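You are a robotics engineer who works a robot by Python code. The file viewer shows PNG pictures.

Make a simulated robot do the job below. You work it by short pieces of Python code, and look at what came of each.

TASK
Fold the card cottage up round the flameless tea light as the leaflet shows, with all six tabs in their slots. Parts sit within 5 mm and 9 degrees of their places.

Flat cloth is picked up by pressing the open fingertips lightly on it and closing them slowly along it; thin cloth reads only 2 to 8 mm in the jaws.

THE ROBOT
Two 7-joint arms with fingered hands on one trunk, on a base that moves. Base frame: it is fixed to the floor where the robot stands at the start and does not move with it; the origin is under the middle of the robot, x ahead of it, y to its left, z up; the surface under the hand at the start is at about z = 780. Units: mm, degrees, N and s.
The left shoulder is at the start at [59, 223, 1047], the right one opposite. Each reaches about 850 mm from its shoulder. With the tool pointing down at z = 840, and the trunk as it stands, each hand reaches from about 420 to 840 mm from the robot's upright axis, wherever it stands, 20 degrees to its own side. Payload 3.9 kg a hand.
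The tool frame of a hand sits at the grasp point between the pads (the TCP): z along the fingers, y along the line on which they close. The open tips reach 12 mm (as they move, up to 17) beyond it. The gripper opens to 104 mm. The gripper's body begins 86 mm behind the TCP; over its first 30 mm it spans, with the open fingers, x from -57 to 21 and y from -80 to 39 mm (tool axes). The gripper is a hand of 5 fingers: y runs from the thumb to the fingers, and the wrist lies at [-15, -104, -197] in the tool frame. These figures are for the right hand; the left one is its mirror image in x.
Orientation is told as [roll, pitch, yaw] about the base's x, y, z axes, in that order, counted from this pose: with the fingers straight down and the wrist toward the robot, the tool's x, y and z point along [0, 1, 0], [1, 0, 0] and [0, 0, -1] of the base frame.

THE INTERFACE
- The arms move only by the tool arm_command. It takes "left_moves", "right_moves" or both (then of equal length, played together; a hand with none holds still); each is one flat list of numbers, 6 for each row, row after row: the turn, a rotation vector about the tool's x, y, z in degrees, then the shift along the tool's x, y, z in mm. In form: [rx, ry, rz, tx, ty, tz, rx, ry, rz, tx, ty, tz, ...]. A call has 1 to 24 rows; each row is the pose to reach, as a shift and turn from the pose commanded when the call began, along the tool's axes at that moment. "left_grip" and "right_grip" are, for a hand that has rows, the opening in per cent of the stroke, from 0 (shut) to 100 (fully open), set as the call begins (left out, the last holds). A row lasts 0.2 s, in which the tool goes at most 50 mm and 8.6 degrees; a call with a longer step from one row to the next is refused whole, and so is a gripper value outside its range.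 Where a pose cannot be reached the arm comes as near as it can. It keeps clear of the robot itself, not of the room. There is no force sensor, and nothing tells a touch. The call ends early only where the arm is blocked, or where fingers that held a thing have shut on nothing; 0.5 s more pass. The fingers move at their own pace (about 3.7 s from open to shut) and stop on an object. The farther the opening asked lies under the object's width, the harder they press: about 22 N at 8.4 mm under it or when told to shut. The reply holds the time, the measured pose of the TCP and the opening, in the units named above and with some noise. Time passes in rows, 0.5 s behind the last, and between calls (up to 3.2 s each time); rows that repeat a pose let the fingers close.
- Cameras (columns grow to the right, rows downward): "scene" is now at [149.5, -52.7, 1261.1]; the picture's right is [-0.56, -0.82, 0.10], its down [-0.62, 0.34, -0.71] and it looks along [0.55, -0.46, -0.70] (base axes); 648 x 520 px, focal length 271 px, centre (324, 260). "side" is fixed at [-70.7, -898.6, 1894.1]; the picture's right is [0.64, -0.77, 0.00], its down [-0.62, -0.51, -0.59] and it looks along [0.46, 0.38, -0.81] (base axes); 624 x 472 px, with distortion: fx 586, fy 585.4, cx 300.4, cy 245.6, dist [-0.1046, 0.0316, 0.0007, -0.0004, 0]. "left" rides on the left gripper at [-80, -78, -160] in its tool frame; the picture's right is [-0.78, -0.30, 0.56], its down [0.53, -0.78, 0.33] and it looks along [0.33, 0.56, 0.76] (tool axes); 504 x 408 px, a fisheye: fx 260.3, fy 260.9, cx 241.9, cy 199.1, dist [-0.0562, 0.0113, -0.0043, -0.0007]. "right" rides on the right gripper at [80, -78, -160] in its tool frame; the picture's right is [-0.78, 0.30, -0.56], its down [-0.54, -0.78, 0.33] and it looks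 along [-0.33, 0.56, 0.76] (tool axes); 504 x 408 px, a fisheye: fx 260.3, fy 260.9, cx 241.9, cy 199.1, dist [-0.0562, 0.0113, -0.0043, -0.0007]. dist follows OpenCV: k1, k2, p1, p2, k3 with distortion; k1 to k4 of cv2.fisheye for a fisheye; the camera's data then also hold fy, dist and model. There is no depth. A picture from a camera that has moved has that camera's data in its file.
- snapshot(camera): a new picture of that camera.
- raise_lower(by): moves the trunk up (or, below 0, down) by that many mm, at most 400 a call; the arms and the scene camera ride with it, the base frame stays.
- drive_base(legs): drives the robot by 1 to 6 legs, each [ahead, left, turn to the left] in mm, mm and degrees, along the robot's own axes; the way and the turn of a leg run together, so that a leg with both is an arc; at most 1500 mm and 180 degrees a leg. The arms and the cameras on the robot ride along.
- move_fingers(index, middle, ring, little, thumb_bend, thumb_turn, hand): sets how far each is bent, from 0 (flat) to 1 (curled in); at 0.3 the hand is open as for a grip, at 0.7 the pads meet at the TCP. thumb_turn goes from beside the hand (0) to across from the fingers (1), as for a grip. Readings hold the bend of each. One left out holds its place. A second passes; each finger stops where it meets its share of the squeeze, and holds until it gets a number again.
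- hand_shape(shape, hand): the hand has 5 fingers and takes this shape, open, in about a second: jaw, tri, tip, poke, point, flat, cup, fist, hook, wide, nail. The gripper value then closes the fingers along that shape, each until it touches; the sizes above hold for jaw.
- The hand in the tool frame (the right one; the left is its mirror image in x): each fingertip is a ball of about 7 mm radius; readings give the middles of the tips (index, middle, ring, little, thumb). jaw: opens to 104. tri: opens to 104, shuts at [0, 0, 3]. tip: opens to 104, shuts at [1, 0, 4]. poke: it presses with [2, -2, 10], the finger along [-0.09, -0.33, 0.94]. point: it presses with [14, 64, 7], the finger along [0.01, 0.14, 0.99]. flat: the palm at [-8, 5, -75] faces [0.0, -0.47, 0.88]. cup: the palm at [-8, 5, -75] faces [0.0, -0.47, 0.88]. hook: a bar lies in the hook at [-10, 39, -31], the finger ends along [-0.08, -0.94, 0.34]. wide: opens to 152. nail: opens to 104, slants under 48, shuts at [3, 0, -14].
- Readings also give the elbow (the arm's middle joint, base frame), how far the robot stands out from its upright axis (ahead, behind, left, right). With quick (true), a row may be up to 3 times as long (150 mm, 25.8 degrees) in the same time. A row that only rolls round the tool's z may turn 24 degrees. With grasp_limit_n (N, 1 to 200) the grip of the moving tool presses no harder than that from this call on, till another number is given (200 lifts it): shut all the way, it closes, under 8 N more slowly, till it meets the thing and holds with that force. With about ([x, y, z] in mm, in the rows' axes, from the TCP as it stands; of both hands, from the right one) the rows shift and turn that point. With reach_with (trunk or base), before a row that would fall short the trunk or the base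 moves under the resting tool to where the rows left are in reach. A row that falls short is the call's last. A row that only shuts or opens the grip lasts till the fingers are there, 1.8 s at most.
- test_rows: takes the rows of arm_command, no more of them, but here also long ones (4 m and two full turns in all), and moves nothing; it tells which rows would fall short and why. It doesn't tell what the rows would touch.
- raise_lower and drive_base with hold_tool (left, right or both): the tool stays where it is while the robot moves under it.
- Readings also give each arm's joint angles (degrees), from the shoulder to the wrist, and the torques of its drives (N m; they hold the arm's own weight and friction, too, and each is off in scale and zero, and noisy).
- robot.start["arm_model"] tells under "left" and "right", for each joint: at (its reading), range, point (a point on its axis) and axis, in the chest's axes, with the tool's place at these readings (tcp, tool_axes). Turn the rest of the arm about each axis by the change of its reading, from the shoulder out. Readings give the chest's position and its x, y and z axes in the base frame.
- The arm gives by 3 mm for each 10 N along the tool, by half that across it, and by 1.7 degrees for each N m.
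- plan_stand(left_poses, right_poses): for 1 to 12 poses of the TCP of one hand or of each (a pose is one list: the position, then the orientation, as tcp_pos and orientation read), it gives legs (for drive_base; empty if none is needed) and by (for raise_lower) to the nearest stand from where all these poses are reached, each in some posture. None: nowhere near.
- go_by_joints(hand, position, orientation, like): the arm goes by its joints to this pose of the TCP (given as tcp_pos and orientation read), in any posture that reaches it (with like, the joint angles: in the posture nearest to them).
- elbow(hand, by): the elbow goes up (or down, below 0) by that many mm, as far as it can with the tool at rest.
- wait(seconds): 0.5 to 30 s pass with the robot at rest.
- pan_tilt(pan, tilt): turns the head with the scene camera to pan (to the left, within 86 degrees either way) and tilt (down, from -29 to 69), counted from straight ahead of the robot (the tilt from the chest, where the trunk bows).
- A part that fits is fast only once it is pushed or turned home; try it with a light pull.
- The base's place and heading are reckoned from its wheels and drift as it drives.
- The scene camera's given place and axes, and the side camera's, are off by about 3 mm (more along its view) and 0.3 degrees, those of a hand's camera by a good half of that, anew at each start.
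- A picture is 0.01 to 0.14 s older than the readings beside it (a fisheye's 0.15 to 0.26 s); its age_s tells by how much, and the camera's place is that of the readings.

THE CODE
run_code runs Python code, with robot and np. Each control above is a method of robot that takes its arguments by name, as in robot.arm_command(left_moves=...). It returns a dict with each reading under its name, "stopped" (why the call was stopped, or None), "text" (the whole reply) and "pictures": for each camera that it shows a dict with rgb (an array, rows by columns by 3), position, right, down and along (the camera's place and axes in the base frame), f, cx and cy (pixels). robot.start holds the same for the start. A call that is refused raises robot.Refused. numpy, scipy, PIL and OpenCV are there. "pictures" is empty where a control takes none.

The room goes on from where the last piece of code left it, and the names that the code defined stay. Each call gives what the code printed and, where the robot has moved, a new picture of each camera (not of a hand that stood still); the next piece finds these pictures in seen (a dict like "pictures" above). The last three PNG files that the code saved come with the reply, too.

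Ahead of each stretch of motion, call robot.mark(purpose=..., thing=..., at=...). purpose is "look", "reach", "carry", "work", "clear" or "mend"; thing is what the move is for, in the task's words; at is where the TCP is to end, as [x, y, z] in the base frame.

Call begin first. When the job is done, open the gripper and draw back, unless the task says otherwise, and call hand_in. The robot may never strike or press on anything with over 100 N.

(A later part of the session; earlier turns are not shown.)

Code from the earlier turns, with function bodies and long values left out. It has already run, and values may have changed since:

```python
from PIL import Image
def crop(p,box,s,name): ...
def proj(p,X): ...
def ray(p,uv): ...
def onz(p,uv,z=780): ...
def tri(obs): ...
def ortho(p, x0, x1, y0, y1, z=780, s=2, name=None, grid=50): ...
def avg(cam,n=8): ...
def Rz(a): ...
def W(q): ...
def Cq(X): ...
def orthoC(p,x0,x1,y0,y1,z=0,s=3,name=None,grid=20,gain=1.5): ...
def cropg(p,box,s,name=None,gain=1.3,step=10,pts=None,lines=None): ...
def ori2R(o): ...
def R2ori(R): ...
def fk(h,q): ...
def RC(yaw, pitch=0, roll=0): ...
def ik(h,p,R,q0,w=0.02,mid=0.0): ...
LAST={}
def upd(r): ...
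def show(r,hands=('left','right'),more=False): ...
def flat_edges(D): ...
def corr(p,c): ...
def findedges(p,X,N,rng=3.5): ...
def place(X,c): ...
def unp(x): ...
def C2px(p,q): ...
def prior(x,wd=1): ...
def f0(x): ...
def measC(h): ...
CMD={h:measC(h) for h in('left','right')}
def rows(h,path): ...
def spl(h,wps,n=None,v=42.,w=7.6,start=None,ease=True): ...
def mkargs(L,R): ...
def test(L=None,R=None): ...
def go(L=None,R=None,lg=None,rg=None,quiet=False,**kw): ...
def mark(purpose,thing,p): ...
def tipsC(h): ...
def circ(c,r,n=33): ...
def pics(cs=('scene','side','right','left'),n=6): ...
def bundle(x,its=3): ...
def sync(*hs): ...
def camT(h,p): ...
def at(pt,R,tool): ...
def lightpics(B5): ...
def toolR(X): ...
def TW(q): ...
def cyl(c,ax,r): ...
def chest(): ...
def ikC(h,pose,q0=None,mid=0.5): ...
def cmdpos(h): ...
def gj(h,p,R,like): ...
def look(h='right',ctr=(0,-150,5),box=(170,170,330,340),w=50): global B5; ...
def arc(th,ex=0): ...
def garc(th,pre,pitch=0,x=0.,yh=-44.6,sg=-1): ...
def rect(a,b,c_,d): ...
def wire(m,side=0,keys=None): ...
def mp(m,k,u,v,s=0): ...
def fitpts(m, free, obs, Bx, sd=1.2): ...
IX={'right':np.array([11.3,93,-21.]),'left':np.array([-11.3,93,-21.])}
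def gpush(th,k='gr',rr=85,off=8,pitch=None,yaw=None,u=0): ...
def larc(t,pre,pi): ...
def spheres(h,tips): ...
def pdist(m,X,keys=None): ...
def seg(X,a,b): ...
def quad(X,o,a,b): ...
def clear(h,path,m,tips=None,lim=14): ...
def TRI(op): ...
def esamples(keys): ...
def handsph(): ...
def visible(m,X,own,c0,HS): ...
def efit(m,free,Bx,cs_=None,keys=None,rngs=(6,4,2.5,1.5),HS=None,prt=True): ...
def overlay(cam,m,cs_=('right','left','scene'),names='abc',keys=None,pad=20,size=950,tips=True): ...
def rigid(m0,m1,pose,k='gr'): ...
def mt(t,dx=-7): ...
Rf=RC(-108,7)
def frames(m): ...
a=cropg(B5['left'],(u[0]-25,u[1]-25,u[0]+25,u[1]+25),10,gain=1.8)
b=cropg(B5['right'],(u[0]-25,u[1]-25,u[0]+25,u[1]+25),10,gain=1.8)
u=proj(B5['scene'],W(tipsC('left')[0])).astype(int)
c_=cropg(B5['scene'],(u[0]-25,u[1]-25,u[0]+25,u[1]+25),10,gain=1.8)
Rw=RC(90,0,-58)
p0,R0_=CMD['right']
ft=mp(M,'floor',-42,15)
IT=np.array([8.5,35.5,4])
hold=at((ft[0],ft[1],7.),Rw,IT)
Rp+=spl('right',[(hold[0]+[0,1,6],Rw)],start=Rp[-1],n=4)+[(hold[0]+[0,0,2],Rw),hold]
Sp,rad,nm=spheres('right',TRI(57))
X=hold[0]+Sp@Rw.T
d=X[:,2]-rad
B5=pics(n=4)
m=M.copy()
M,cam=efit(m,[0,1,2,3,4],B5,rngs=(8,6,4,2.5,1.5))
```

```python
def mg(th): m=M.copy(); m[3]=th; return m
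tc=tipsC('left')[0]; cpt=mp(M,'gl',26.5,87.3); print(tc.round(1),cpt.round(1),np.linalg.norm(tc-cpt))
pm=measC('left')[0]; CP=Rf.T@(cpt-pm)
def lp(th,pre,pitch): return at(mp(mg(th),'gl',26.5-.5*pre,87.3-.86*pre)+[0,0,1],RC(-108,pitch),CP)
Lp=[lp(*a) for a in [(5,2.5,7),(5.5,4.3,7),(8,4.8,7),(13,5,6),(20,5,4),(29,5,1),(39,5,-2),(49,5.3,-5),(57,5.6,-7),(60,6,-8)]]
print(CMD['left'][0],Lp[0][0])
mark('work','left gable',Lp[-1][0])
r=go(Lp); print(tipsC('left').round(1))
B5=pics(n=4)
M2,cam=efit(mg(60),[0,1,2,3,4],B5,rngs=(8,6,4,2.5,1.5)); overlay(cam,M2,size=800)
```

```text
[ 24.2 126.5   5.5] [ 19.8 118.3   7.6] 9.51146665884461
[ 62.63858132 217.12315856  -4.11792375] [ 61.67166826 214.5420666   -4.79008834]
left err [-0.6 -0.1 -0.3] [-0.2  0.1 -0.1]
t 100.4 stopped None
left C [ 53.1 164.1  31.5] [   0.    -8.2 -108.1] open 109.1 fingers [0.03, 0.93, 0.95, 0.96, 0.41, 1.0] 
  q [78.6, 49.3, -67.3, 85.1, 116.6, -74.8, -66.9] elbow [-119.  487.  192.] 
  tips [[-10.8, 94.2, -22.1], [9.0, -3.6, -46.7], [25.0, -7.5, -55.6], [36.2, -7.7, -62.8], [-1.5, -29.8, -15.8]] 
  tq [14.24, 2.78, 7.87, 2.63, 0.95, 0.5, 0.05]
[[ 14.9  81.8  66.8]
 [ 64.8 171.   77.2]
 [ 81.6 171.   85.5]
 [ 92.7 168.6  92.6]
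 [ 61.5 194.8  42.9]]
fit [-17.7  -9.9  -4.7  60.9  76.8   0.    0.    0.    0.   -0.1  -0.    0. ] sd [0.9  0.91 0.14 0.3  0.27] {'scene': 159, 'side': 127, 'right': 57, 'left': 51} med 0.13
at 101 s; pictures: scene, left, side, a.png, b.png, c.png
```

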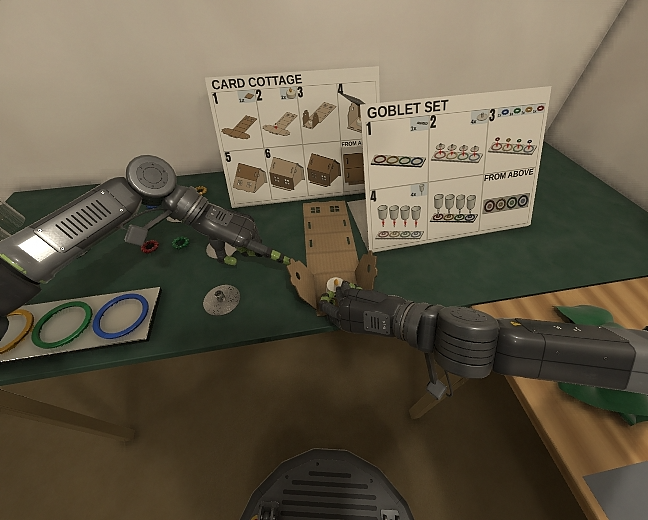

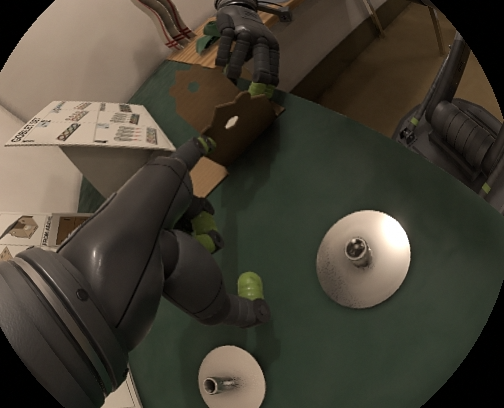

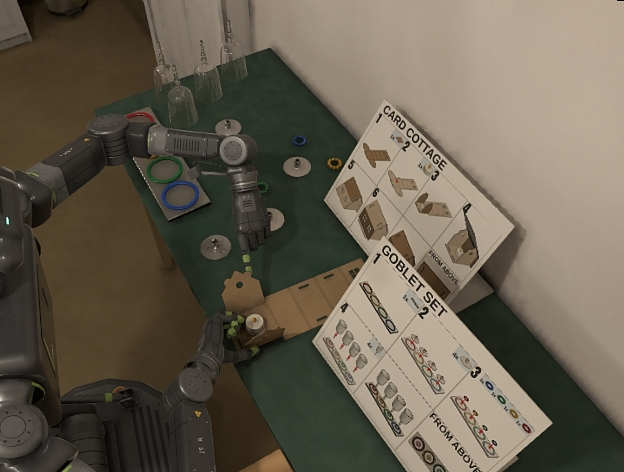

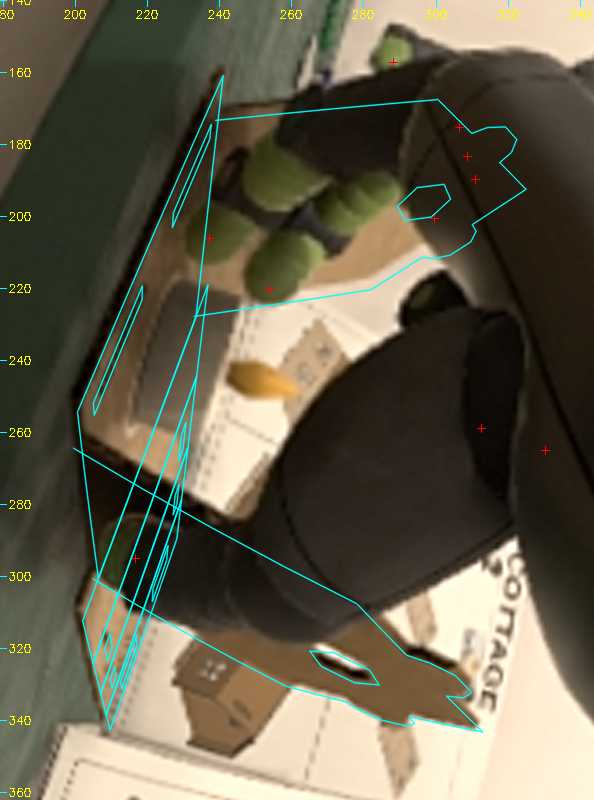

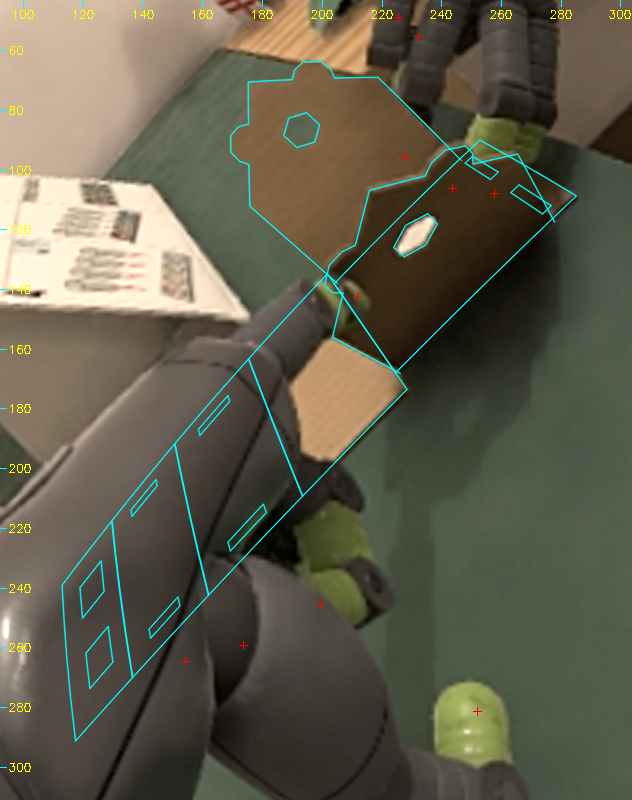

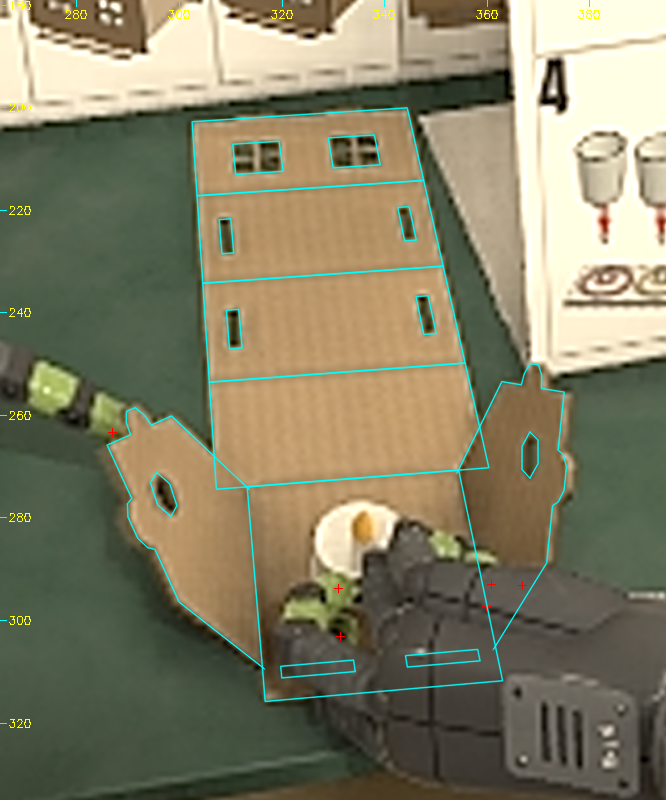

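```python
M=M2; o,a,b,n=frames(M)['gl']; tc=tipsC('left')[0]; print([round((tc-o)@v,1) for v in(a,b,n)])
ft=mp(M,'floor',-51,-7); hold=at((ft[0],ft[1],6.),Rw,IT); p0=CMD['right'][0]
Rp=[CMD['right']]*3+[(p0+[0,-1,8],Rw),((p0+hold[0])/2+[0,0,11],Rw),(hold[0]+[0,0,8],Rw),(hold[0]+[0,0,2.5],Rw),hold]
def lg_(t,u=0,rr=85,off=9): return gpush(t,'gl',rr=rr,off=off,yaw=-100,u=u)
Lp=[gpush(t,'gl',rr=rr,off=off,yaw=yw,u=u,pitch=pi) for t,rr,off,yw,u,pi in [(54,81,11,-108,24,-8),(41,81,12,-107,22,-8),(29,81,14,-106,18,-8),(25,82,15,-104,12,-7),(25,83,15,-102,6,-7),(25,84,15,-101,2,-7),(25,85,15,-100,0,-7),(26,85,15,-100,0,-7),(32,85,13,-100,0,-8)]]
Lp+=[lg_(t) for t in(43,56,70,84,97,109,119,126,130,132)]
clear('right',[hold],mg(133)); clear('left',Lp,mg(-90)); print(len(Lp))
Sp,rad,nm=spheres('right',LAST['right_fingertips']); X=hold[0]+Sp@Rw.T; Sl,rl,nl=spheres('left',LAST['left_fingertips']); Y=Lp[-1][0]+Sl@Lp[-1][1].T
print((np.linalg.norm(X[:,None]-Y,axis=2)-rad[:,None]-rl).min())
test(Lp,Rp)
```

```text
[np.float64(24.9), np.float64(81.5), np.float64(-10.8)]
right {'floor': (-3.3, 'iT', 0), 'gl': (4.6, 'mD', 0), 'gr': (10.9, 'lm', 0), 'table': (-1.3, 'iT', 0)}
left {'table': (-7.8, 't1.0', 7), 'foot': (7.0, 't1.0', 9)}
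19
41.12897519523452
every row is in reach
left fingertips at the last pose, as now bent (base frame): [[335.0, -447.0, 850.0], [401.0, -369.0, 873.0], [417.0, -375.0, 881.0], [428.0, -380.0, 888.0], [406.0, -342.0, 841.0]]
right fingertips at the last pose, as now bent (base frame): [[287.0, -427.0, 786.0], [295.0, -430.0, 801.0], [241.0, -455.0, 846.0], [242.0, -456.0, 859.0], [266.0, -496.0, 794.0]]
at 101 s; pictures: scene, side
```

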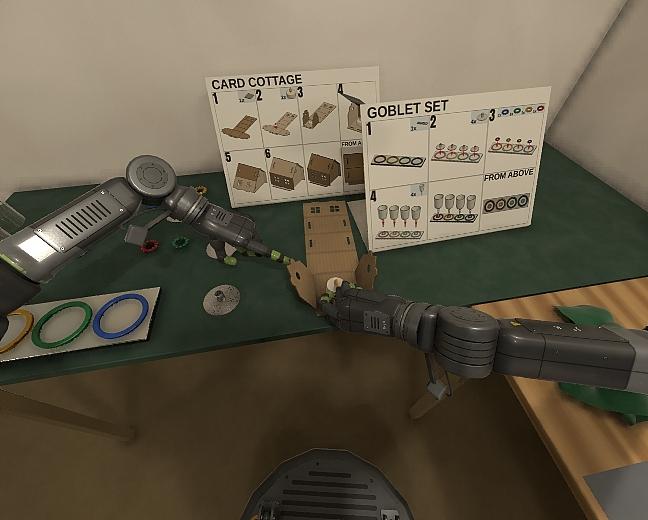

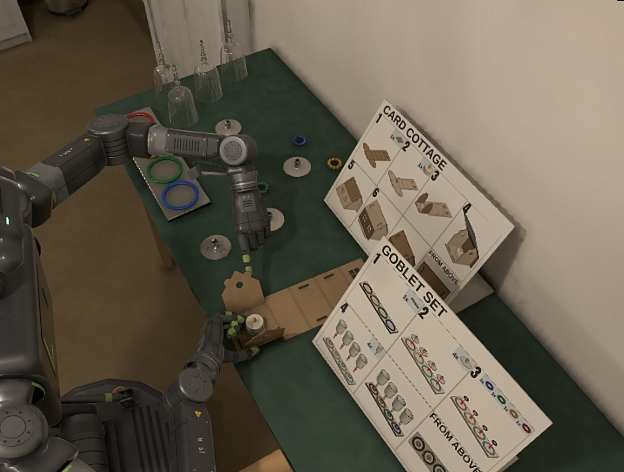

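```python
Lp=[gpush(t,'gl',rr=rr,off=off,yaw=yw,u=u,pitch=pi) for t,rr,off,yw,u,pi in [(54,82,11,-108,24,-7),(42,85,12,-108,22,-5),(32,87,15,-108,18,-3),(29,88,16,-108,12,-2),(29,88,16,-108,6,-2),(29,88,16,-108,2,-2),(29,88,16,-108,0,-2),(30,88,16,-108,0,-2),(35,87,14,-108,0,-3),(45,86,12,-107,0,-5),(57,85,11,-105,0,-5),(70,85,10,-103,0,-4),(84,85,9,-101,0,-2)]]
Lp+=[lg_(t,off=8.3) for t in(97,109,119,126,130,132)]
clear('left',Lp,mg(-90),lim=25)
mark('work','left gable',Lp[-1][0])
r=go(Lp,Rp); print(tipsC('left').round(1)[0],tipsC('right').round(1)[0])
B5=pics(n=4); m=mg(132); m[4]=66
M2,cam=efit(m,[0,1,2,3,4],B5,rngs=(8,6,4,2.5,1.5)); overlay(cam,M2,cs_=['right','left'],size=700)
```

```text
left {'table': (7.9, 't1.0', 3), 'flame': (24.5, 'iT', 18), 'foot': (23.0, 't1.0', 9)}
left err [-0.5  0.1  1.8] [-0.4 -0.   0.1]
right err [-1.3  3.   4.3] [ 0.7 -0.5  0.2]
t 105.2 stopped None
left C [ 8.7 77.2 46.9] [  0.1  -0.4 -99.9] open 110.6 fingers [0.0, 0.93, 0.95, 0.96, 0.41, 1.0] 
  q [84.9, 42.3, -73.6, 99.2, 100.8, -66.4, -35.6] elbow [-95. 450. 204.] 
  tips [[-11.9, 95.3, -23.4], [9.0, -3.6, -46.7], [25.0, -7.5, -55.6], [36.2, -7.7, -62.8], [-1.5, -29.8, -15.8]] 
  tq [14.01, 1.56, 7.25, 2.91, 0.49, 0.74, 0.02]
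right C [-69.3 -45.2  19.6] [-58.5  -0.7  90.2] open 58.3 tri [0.48, 0.48, 0.95, 0.96, 0.46, 1.0] 
  q [73.3, 54.8, -91.7, 134.4, 11.0, -31.5, -10.6] elbow [-358. -424.  176.] 
  tips [[8.6, 34.7, 4.7], [-9.1, 35.9, 3.8], [-25.0, -7.4, -55.3], [-37.4, -7.5, -61.5], [0.2, -37.0, 3.7]] 
  tq [7.31, 3.56, 1.79, 1.42, 0.33, -0.54, -0.03]
[-19.4 -14.4  70.9] [-69.9 -10.4  10.2]
fit [-20.3  -8.1  -5.2 132.5  66.1   0.    0.    0.    0.   -0.1  -0.    0. ] sd [0.83 0.85 0.15 0.38 0.26] {'scene': 150, 'side': 101, 'right': 46, 'left': 47} med 0.14
at 105 s; pictures: scene, right, left, side, a.png, b.png
```

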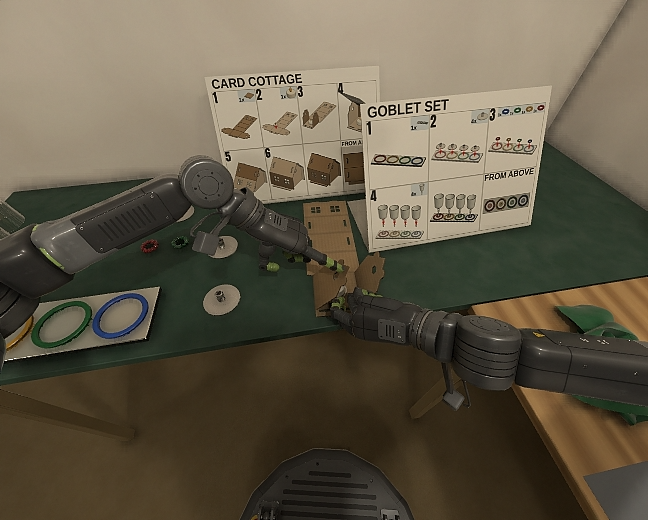

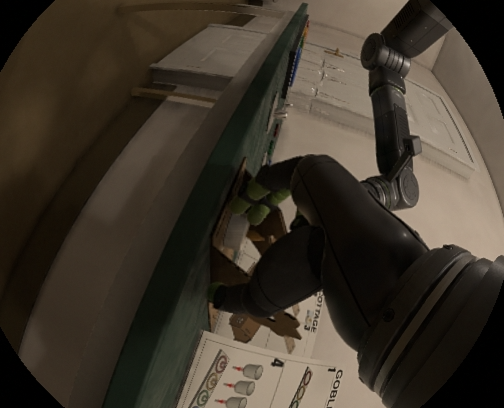

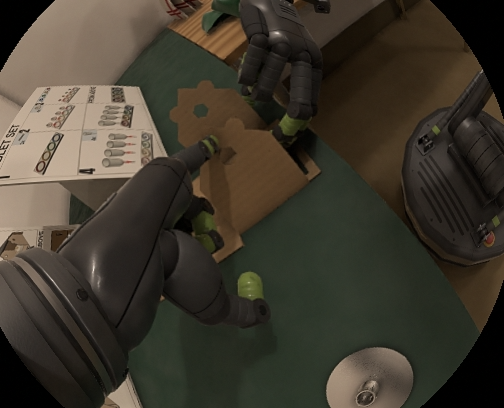

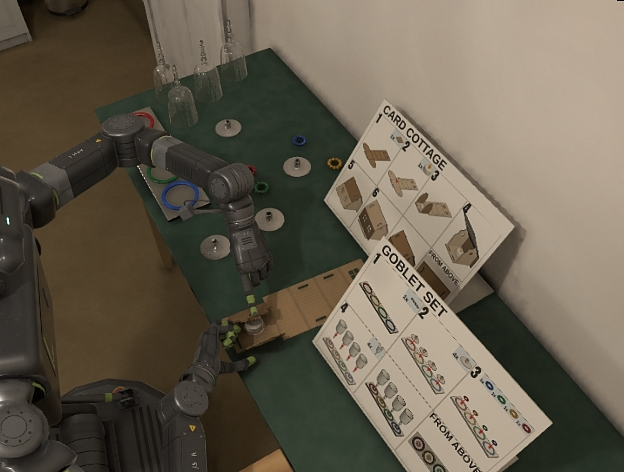

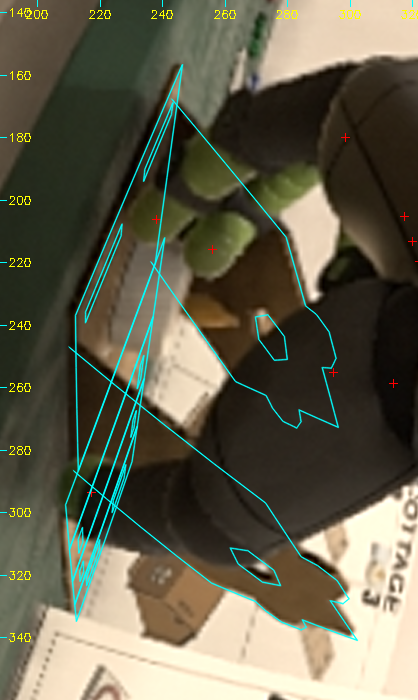

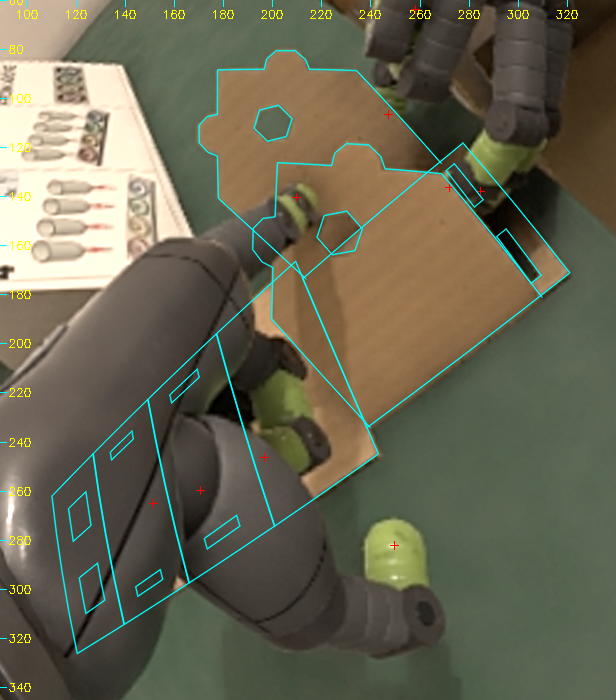

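```python
M=M2.copy(); M[3]=65.5
Rs=RC(-102,6)
Lp=[lg_(t) for t in(123,107,88,70,56)]
Lp+=spl('left',[at(p,R,IX['left']) for p,R in [((45,104,66),RC(-100,-1)),((150,92,48),RC(-102,5)),((186,80,14),Rs)]],start=Lp[-1],n=9)
g=mp(M,'gr',-21,57); Rq=RC(87,0,-62); pin=at(g+[0,2,-1],Rq,[0,0,3.5]); print(g,pin[0])
p0=CMD['right'][0]
Rp=spl('right',[(p0+[3,-6,15],Rw),pin],n=5)
clear('left',Lp[5:],M); clear('right',Rp,M); test(Lp,[CMD['right']]*5+Rp)
mark('reach','back wall and roof',Lp[-1][0])
r=go(Lp[:5],quiet=True)
r=go(Lp[5:]+[Lp[-1]],Rp,rg=0); print(tipsC('left').round(1)[0],tipsC('right').round(1))
B5=pics(n=4)
M2,cam=efit(M,[0,1,2,3,4],B5,rngs=(8,6,4,2.5,1.5)); overlay(cam,M2,cs_=['right','left'],size=700)
```

```text
[-47.26557291 -73.97899512  53.09911467] [-50.35165431 -71.81726045  53.74226514]
left {'table': (6.0, 'iT', 8), 'foot': (11.9, 't1.0', 4)}
right {'floor': (3.6, 'iT', 0), 'gr': (10.1, 'rD', 4), 'table': (5.6, 'iT', 0)}
left hand would fall short: row 14 (row 14: the arm is stretched; short by 3.0 mm and 0.0 degrees; the last pose is in reach with the trunk moved by -100.0 mm; with reach_with the robot looks for a place from which the rows are in reach)
left fingertips at the last pose, as now bent (base frame): [[557.0, -425.0, 793.0], [627.0, -355.0, 827.0], [642.0, -362.0, 835.0], [652.0, -368.0, 842.0], [634.0, -325.0, 798.0]]
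right fingertips at the last pose, as now bent (base frame): [[298.0, -456.0, 824.0], [306.0, -458.0, 840.0], [248.0, -481.0, 882.0], [247.0, -481.0, 896.0], [272.0, -524.0, 832.0]]
left err [-1.   1.  -0.1] [-0.4 -0.2  0.2]
left err [-1.5 -0.  -0.7] [-0.2  0.  -0.1]
right err [-1.   2.2  3.3] [ 0.3 -0.4  0.1]
t 110.1 stopped None
left C [215.5 173.6  -1. ] [   0.     5.8 -102.1] open 111.7 fingers [0.0, 0.93, 0.95, 0.96, 0.41, 1.0] 
  q [93.2, 13.0, -75.8, 10.4, 107.5, -87.6, -94.1] elbow [-55. 282. 236.] 
  tips [[-11.6, 96.2, -24.8], [9.0, -3.6, -46.7], [25.0, -7.5, -55.6], [36.2, -7.7, -62.8], [-1.5, -29.8, -15.8]] 
  tq [20.26, 1.14, 2.78, 2.89, 0.62, 0.07, 0.1]
right C [-51.4 -69.6  57. ] [-62.4  -0.3  87.1] open 1.9 tri [0.69, 0.73, 1.0, 1.0, 0.66, 1.0] 
  q [77.2, 58.0, -89.8, 135.8, 12.0, -32.3, -9.9] elbow [-367. -432.  190.] 
  tips [[12.9, 5.2, 4.0], [-10.8, -1.5, 0.3], [-25.1, -6.7, -63.5], [-35.6, -7.1, -68.6], [1.8, -9.9, 1.9]] 
  tq [6.93, 3.19, 2.02, 1.86, 0.45, -0.57, 0.14]
[183.6  80.   14. ] [[-53.5 -64.2  43.7]
 [-46.2 -71.4  66.4]
 [-96.3 -74.3 108.6]
 [-96.  -74.8 120.3]
 [-51.  -79.5  54.5]]
fit [-21.6 -11.6  -5.2  65.4  71.2   0.    0.    0.    0.   -0.1  -0.    0. ] sd [0.74 0.74 0.14 0.28 0.35] {'scene': 176, 'side': 117, 'right': 106, 'left': 104} med 0.12
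at 110 s; pictures: scene, right, left, side, a.png, b.png
```

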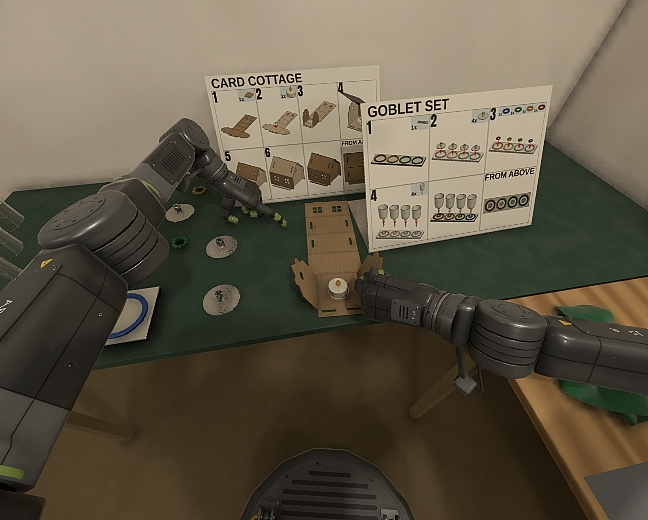

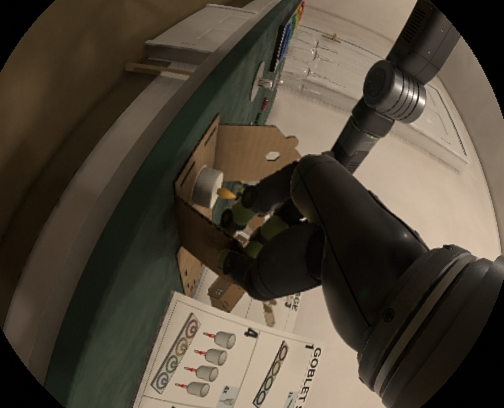

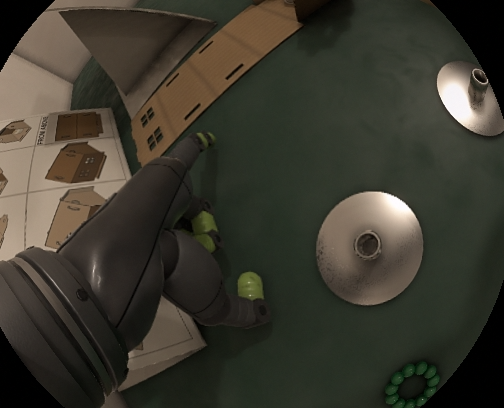

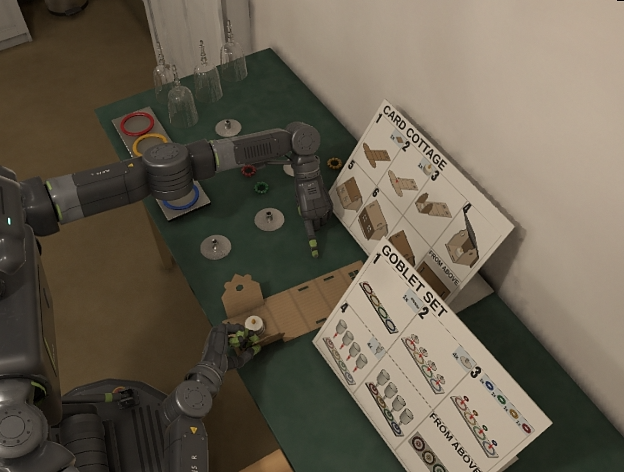

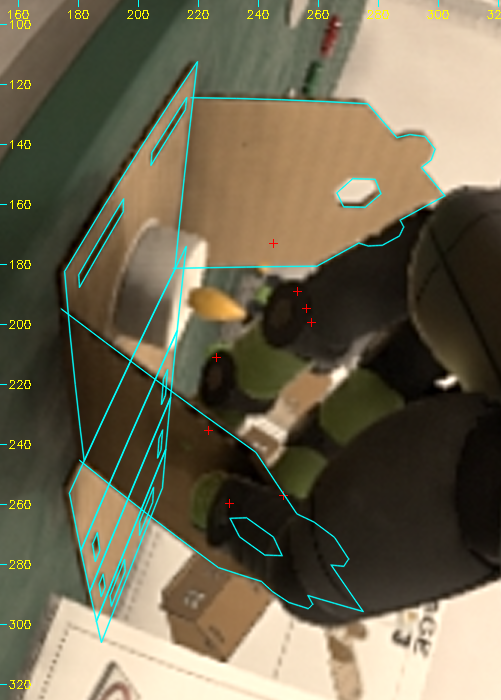

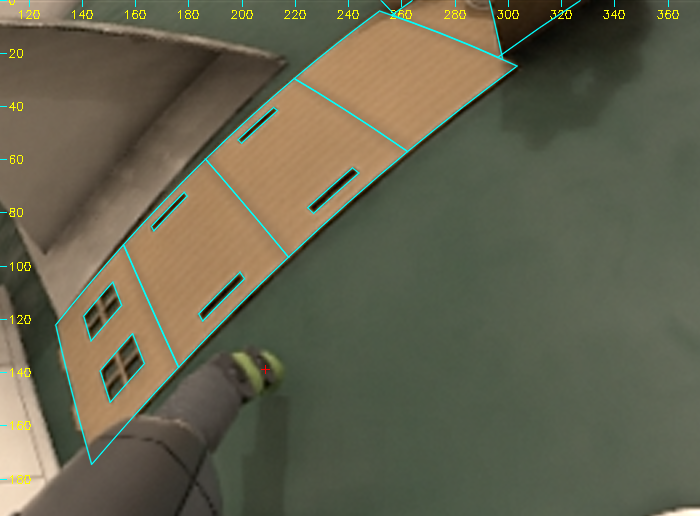

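```python
M=M2.copy(); Mg=M.copy(); Pg=(CMD['right'][0]+[-1,1.7,2.2],CMD['right'][1]); CMD['left']=(cmdpos('left'),Rs); print(CMD['left'][0])
def mt(t,s): m=Mg.copy(); m[9]=t; m[0]+=26*s; m[1]+=15*s; return m
Rp=[rigid(Mg,mt(t,s),Pg) for t,s in [(.6,0),(3,.03),(6,.12),(9,.28),(11.5,.48),(13.3,.68),(14.5,.86),(15,.96),(15,1)]]
Lp=spl('left',[at((166,68,11),Rs,IX['left'])],n=9)
mark('work','card cottage floor',Rp[-1][0])
r=go(Lp,Rp); print(tipsC('left').round(1)[0])
B5=pics(n=4); m=mt(11.5,1); m[5]=-1; m[4]=76; m[1]-=4
M2,cam=efit(m,[0,1,2,3,4,5,9,10,11],B5,rngs=(10,8,6,4,2.5,1.5)); overlay(cam,M2,size=700)
```

```text
[217.1749651  174.17424241  -0.64451981]
left err [-1.8  0.2  1.1] [-0.1  0.2 -0. ]
right err [-0.8  2.1  1.1] [0.1 0.1 0.2]
t 112.3 stopped None
left C [195.2 161.8  -2.2] [  -0.2    5.9 -102.1] open 111.7 fingers [0.0, 0.93, 0.95, 0.96, 0.41, 1.0] 
  q [89.9, 23.6, -75.4, 35.7, 106.8, -82.7, -80.5] elbow [-58. 348. 219.] 
  tips [[-11.6, 96.2, -24.8], [9.0, -3.6, -46.7], [25.0, -7.5, -55.6], [36.2, -7.7, -62.8], [-1.5, -29.8, -15.8]] 
  tq [18.99, 1.66, 5.0, 3.03, 0.6, 0.29, 0.05]
right C [-41.7 -51.6  63.6] [-76.9   0.5  87.1] open 1.5 tri [0.71, 0.72, 1.0, 1.0, 0.66, 1.0] 
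  q [62.1, 53.8, -82.4, 134.6, -14.3, -33.3, -6.7] elbow [-370. -418.  142.] 
  tips [[10.0, 1.9, 3.1], [-9.1, 2.5, 2.2], [-24.9, -4.0, -65.0], [-37.5, -5.6, -69.9], [1.0, -9.4, 1.9]] 
  tq [10.13, 2.41, 5.44, 3.99, -0.72, 0.24, -0.06]
[163.4  68.2  12.6]
fit [-12.5  -9.6  -2.8  65.5  88.4  12.9   0.    0.    0.    3.4  -1.   -0.6] sd [0.83 0.91 0.17 0.38 0.37 0.36 0.28 0.23 0.84] {'scene': 125, 'side': 42, 'right': 98, 'left': 39} med 0.21
at 112 s; pictures: scene, right, left, side, a.png, b.png, c.png
```

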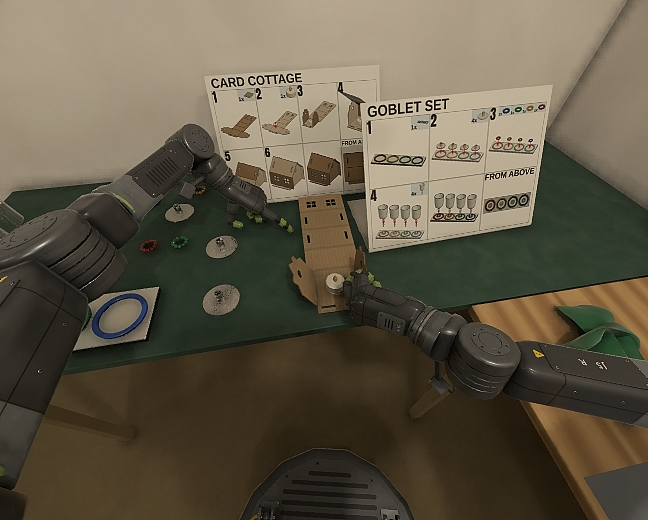

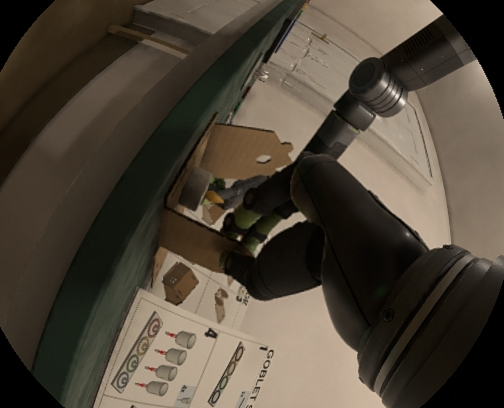

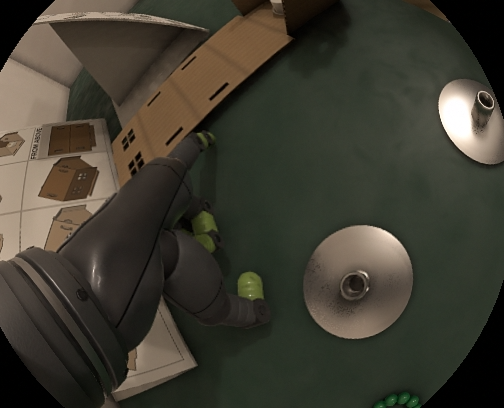

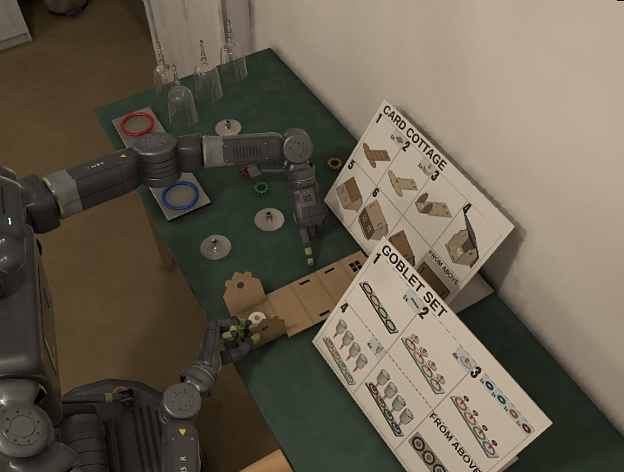

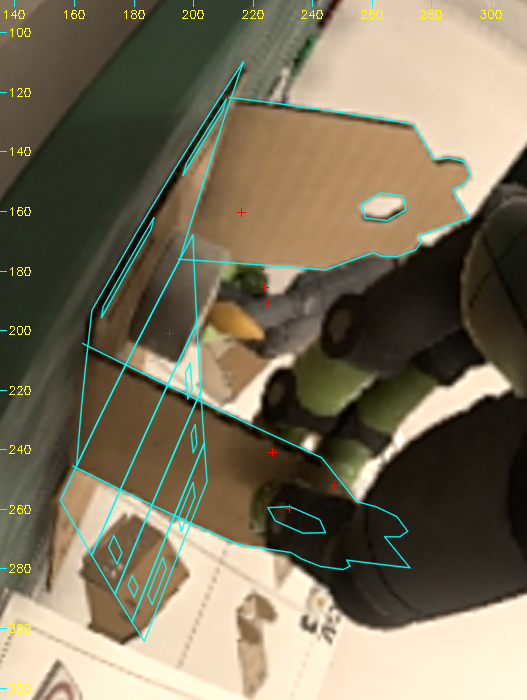

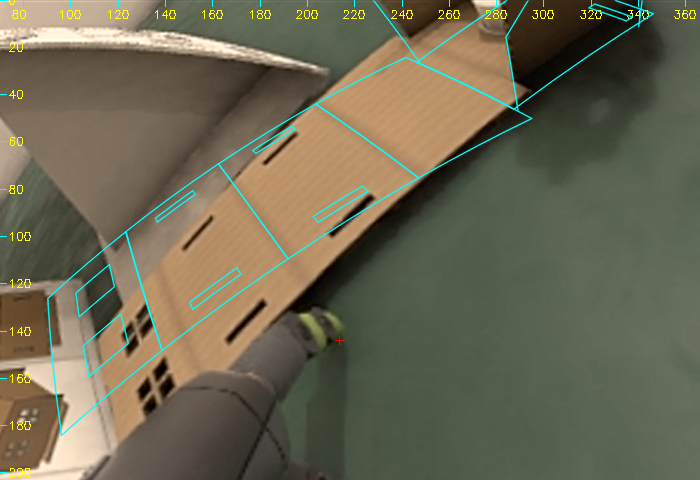

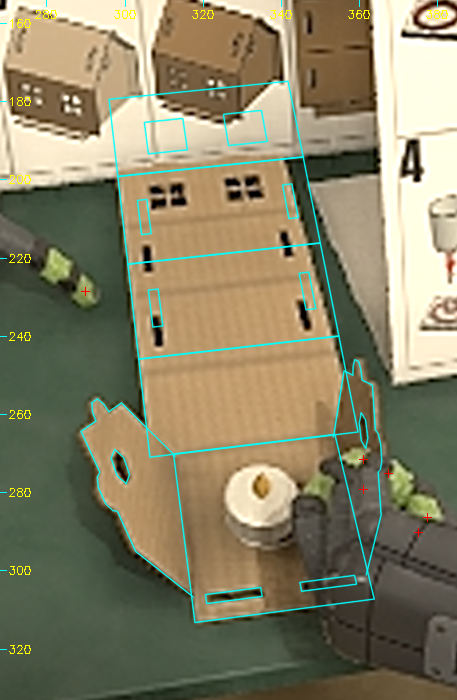

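```python
m=M2.copy(); m[5]=0; m[9]=4; m[10:]=0; m[0]=-9
M2,cam=efit(m,[0,1,2,3,4,5,6,7,8,9,10,11],B5,rngs=(8,6,4,2.5,1.5)); overlay(cam,M2,cs_=['left','scene'],size=800)
print(mp(M2,'front',60,58).round(1),mp(M2,'front',60,-58).round(1),mp(M2,'r2',0,58,-1).round(1))
a=cropg(B5['left'],(85,100,165,200),7,gain=1.8); b=cropg(B5['scene'],(290,175,360,225),14,gain=1.6); Image.fromarray(np.hstack([a,b])).save('c.png')
```

```text
fit [-11.1  -9.9  -2.6  64.8  89.2  -1.8   0.3  -0.5   8.9   3.5  -0.4   0.8] sd [0.97 0.94 0.16 0.32 0.33 0.46 0.66 0.86 1.21 0.21 0.17 0.84] {'scene': 161, 'side': 133, 'right': 88, 'left': 88} med 0.14
[281.3  35.1  23.8] [276.1 -80.8  24.7] [159.1  40.5  10.2]
at 112 s; pictures: a.png, b.png, c.png
```

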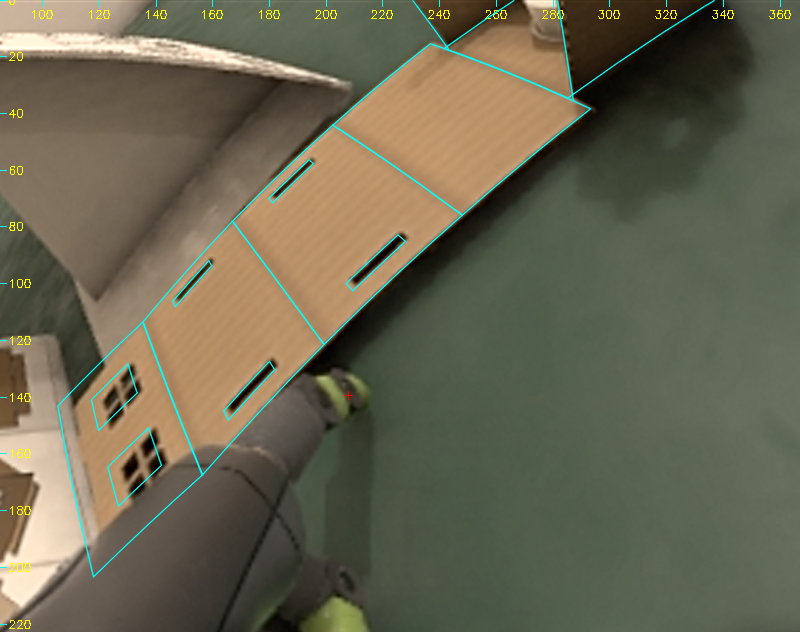

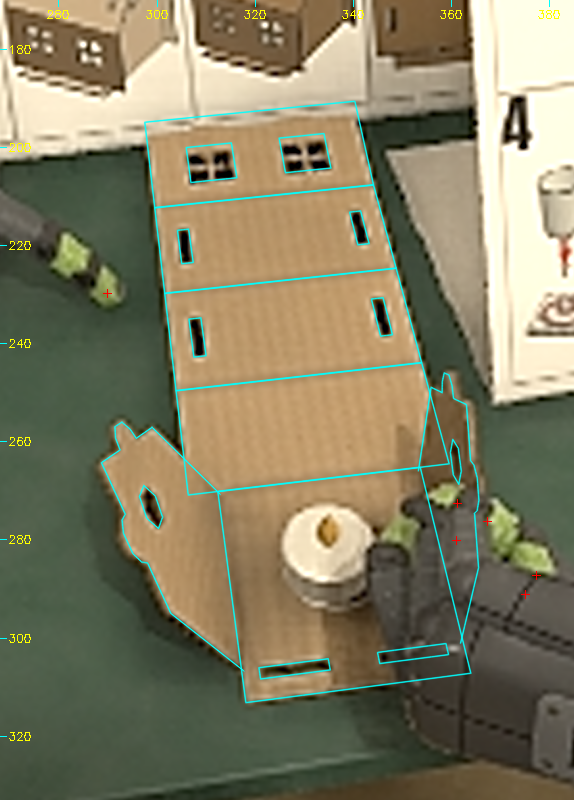

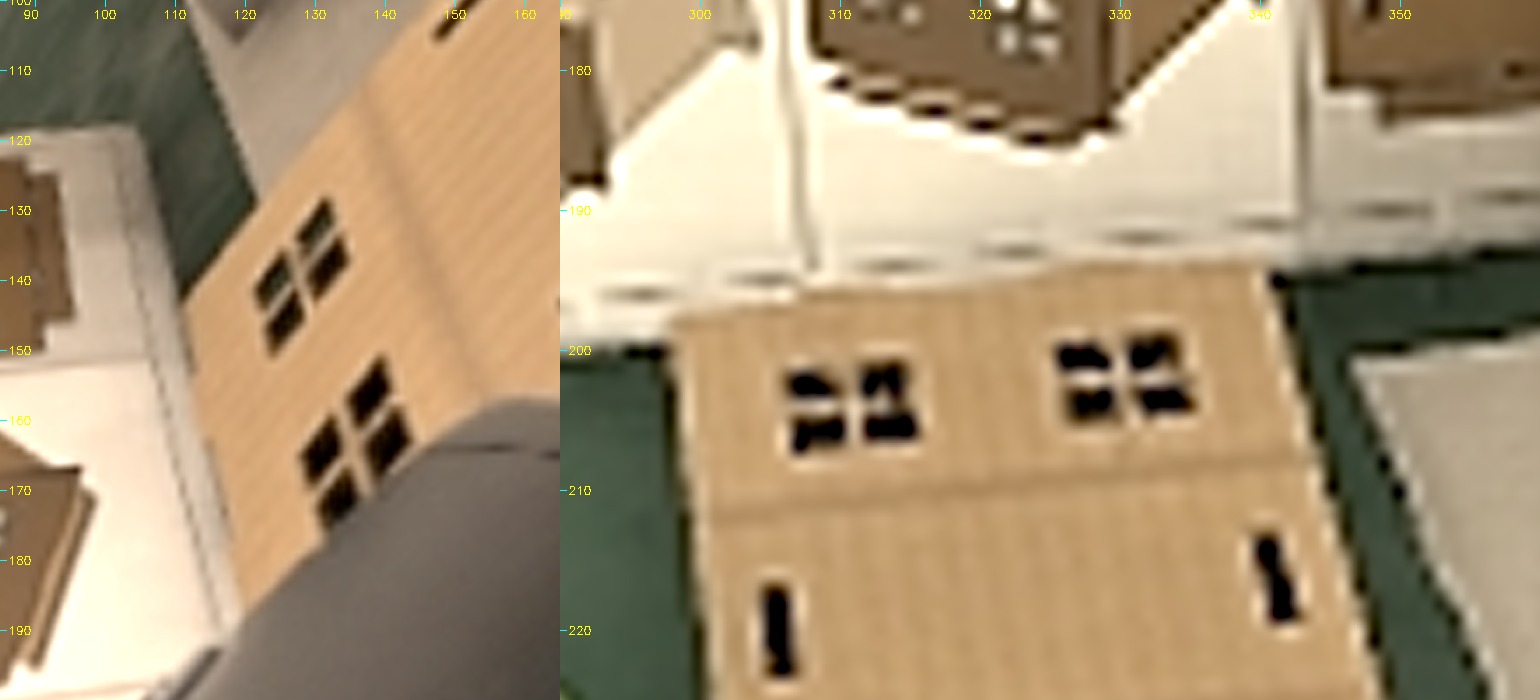

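```python
M=M2.copy(); M[6:9]=0; Mg=M.copy(); Pg=CMD['right']
def mt(t): m=Mg.copy(); m[9]=t; return m
Rp=[(rigid(Mg,mt(3.5+9.5*s),Pg)[0]+[0,-3*s,0],rigid(Mg,mt(3.5+7.5*s),Pg)[1]) for s in (.12,.4,.7,.92,1)]
mark('work','card cottage floor',Rp[-1][0])
r=go(R=Rp)
B5=pics(n=4); m=mt(11.5); m[4]=86
M2,cam=efit(m,[0,1,2,3,4,9,10,11],B5,keys=['floor','gl','gr','back'],rngs=(8,6,4,2.5,1.5))
M2,cam=efit(M2,[0,1,2,3,4,5,9,10,11],B5); overlay(cam,M2,cs_=['left','scene'],size=700); print(mp(M2,'r2',0,58,-1).round(1))
```

```text
right err [ 0.1  2.1 -0.7] [-0.2  0.2  0.1]
t 113.9 stopped None
right C [-51.5 -54.1  65.8] [-84.4   0.7  87. ] open 1.6 tri [0.71, 0.72, 1.0, 1.0, 0.66, 1.0] 
  q [53.7, 54.8, -79.3, 135.0, -31.0, -31.4, -2.2] elbow [-393. -415.  122.] 
  tips [[10.0, 1.9, 3.1], [-9.7, 1.1, 1.7], [-24.9, -4.0, -65.0], [-37.5, -5.6, -69.9], [1.0, -9.4, 1.9]] 
  tq [8.97, 2.99, 4.78, 4.56, -0.69, 0.02, -0.07]
fit [-12.7 -14.   -4.2  64.6  88.7  -1.8   0.    0.    0.   11.8  -0.5   0.7] sd [0.94 1.   0.19 0.34 0.32 0.19 0.2  0.92] {'scene': 81, 'side': 74, 'right': 75, 'left': 21} med 0.15
fit [-11.6 -15.7  -3.6  64.3  88.6  -0.9   0.    0.    0.   11.6  -0.5   0.6] sd [0.85 0.79 0.14 0.32 0.29 0.22 0.19 0.15 0.75] {'scene': 171, 'side': 138, 'right': 95, 'left': 111} med 0.14
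[155.6  32.3  42.7]
at 114 s; pictures: scene, right, side, a.png, b.png
```

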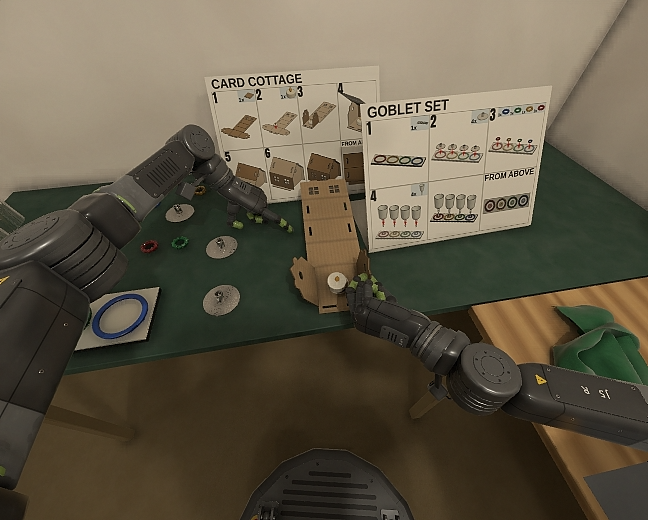

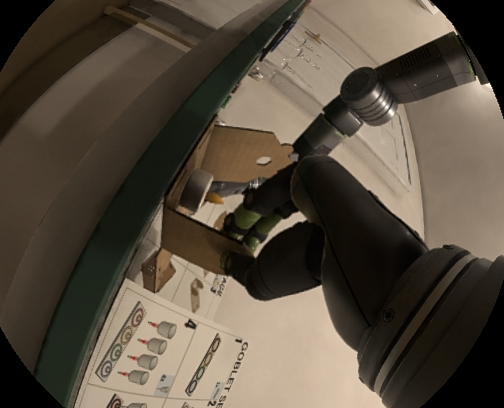

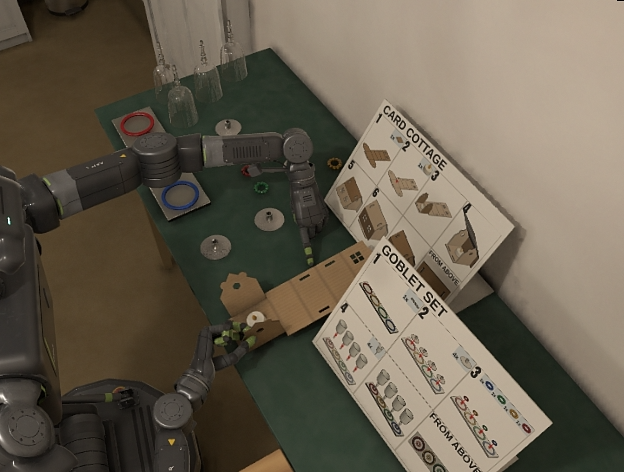

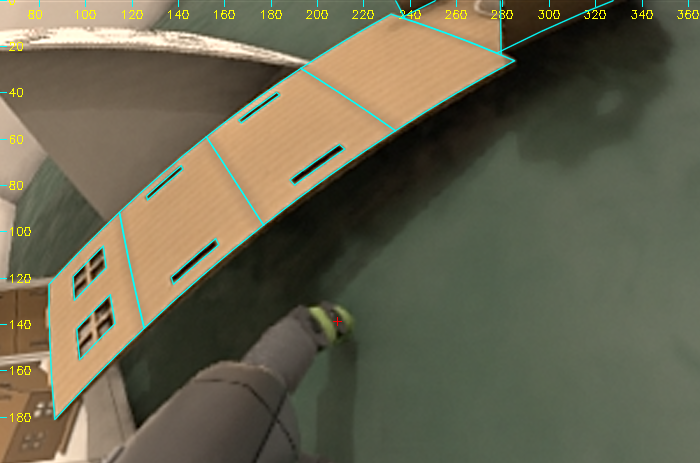

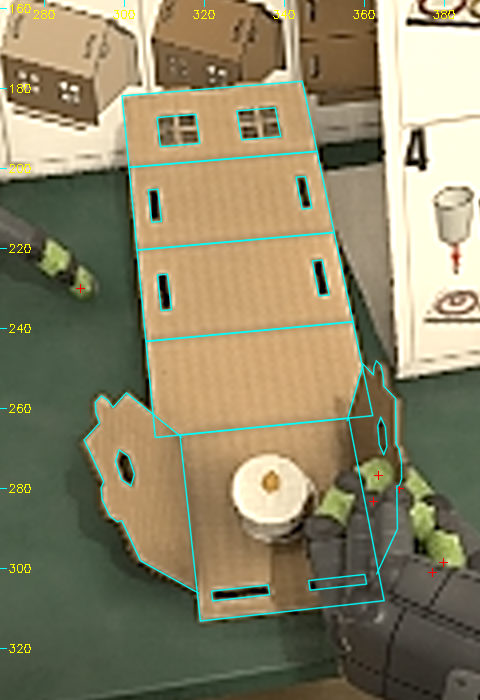

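```python
M=M2.copy(); Rs=RC(-102,2.5)
Lp=spl('left',[at((155,38,15),RC(-102,4),IX['left']),at((149.5,17.5,17),Rs,IX['left'])],n=5)
clear('left',Lp,M)
mark('reach','back wall and roof',Lp[-1][0])
r=go(Lp); print(tipsC('left').round(1))
B5=pics(n=4)
M,cam=efit(M,[0,1,2,3,4,5,9,10,11],B5); overlay(cam,M,cs_=['left','scene'],size=700); clear('left',[measC('left')],M)
Rw=RC(87,0,-58); IT=np.array([8,47,4.]); mf=M.copy(); mf[9:]=0; mf[4]=66
ft=mp(mf,'floor',-29,28); hold=at((ft[0],ft[1]-2,5.5),Rw,IT); p0,R0_=CMD['right']; print(hold[0])
Rp=[(p0,R0_),(p0+[0,.5,0],R0_)]
Rp+=spl('right',[(np.r_[hold[0][:2]+[-4,-5],57],RC(87,0,-63)),(hold[0]+[-3,0,16],Rw)],start=Rp[-1],n=11)+[(hold[0]+[-1.5,0,9],Rw),(hold[0]+[-.5,0,3.5],Rw),hold]
m=M.copy(); m[4]=66
for i in range(3,len(Rp)): clear('right',[Rp[i]],m if i<14 else mf,TRI(min(80,2+5.6*(i+1))),lim=9)
test(R=Rp)
```

```text
left {'r1': (-4.9, 'im', 4), 'r2': (-3.5, 'im', 4), 'table': (4.9, 'mP', 0)}
left err [-2.1 -0.4  0.8] [-0.1  0.1  0. ]
t 115.8 stopped None
left C [178.1 109.7  -2.5] [  -0.1    2.4 -102. ] open 111.6 fingers [0.0, 0.93, 0.95, 0.96, 0.41, 1.0] 
  q [87.8, 21.9, -73.1, 41.0, 106.8, -79.3, -75.2] elbow [-61. 338. 207.] 
  tips [[-11.6, 96.2, -24.8], [9.0, -3.6, -46.7], [25.0, -7.5, -55.6], [36.2, -7.7, -62.8], [-1.5, -29.8, -15.8]] 
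  tq [19.57, 1.65, 5.53, 3.01, 0.76, 0.3, 0.03]
[[146.6  17.1  18.3]
 [187.3 109.5  44.3]
 [203.7 109.6  53.3]
 [214.7 107.2  60.5]
 [182.7 138.5  14.5]]
fit [-12.7 -15.5  -4.7  64.5  89.3  -0.9   0.    0.    0.   12.   -0.    0.6] sd [0.82 0.8  0.14 0.26 0.3  0.19 0.17 0.15 0.75] {'scene': 169, 'side': 132, 'right': 97, 'left': 119} med 0.14
left {'r1': (-2.8, 'im', 0), 'r2': (-0.7, 'im', 0), 'table': (6.0, 't1.0', 0)}
[-40.90564957 -34.17772277  14.40406183]
right {'gr': (-8.2, 't0.8', 0)}
right {'gr': (-8.2, 't0.8', 0)}
right {'gr': (-8.2, 't0.8', 0)}
right {'gr': (-8.2, 't0.8', 0)}
right {'gr': (-8.4, 't0.8', 0)}
right {'gr': (-8.8, 't0.8', 0)}
right {'gr': (-9.1, 't0.8', 0)}
right {'gr': (-8.3, 't1.0', 0)}
right {'gr': (-4.4, 't0.6', 0), 'light': (7.3, 'iT', 0)}
right {'floor': (6.5, 'iT', 0), 'gr': (-2.5, 't0.6', 0), 'light': (5.9, 'mT', 0)}
right {'floor': (-0.6, 'iT', 0), 'gl': (6.0, 'iD', 0), 'gr': (-0.2, 't0.6', 0), 'table': (7.8, 'iT', 0), 'light': (5.2, 'mT', 0)}
right {'floor': (0.3, 'iT', 0), 'gl': (5.2, 'iD', 0), 'gr': (3.8, 't0.8', 0), 'table': (2.3, 'iT', 0), 'light': (8.2, 'mT', 0)}
right {'floor': (-3.2, 'iT', 0), 'gl': (3.6, 'iD', 0), 'gr': (5.2, 't0.8', 0), 'table': (-1.2, 'iT', 0), 'light': (7.3, 'mT', 0)}
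every row is in reach
right fingertips at the last pose, as now bent (base frame): [[304.0, -453.0, 784.0], [312.0, -457.0, 800.0], [266.0, -444.0, 850.0], [267.0, -446.0, 863.0], [303.0, -466.0, 793.0]]
at 116 s; pictures: scene, left, side, a.png, b.png
```

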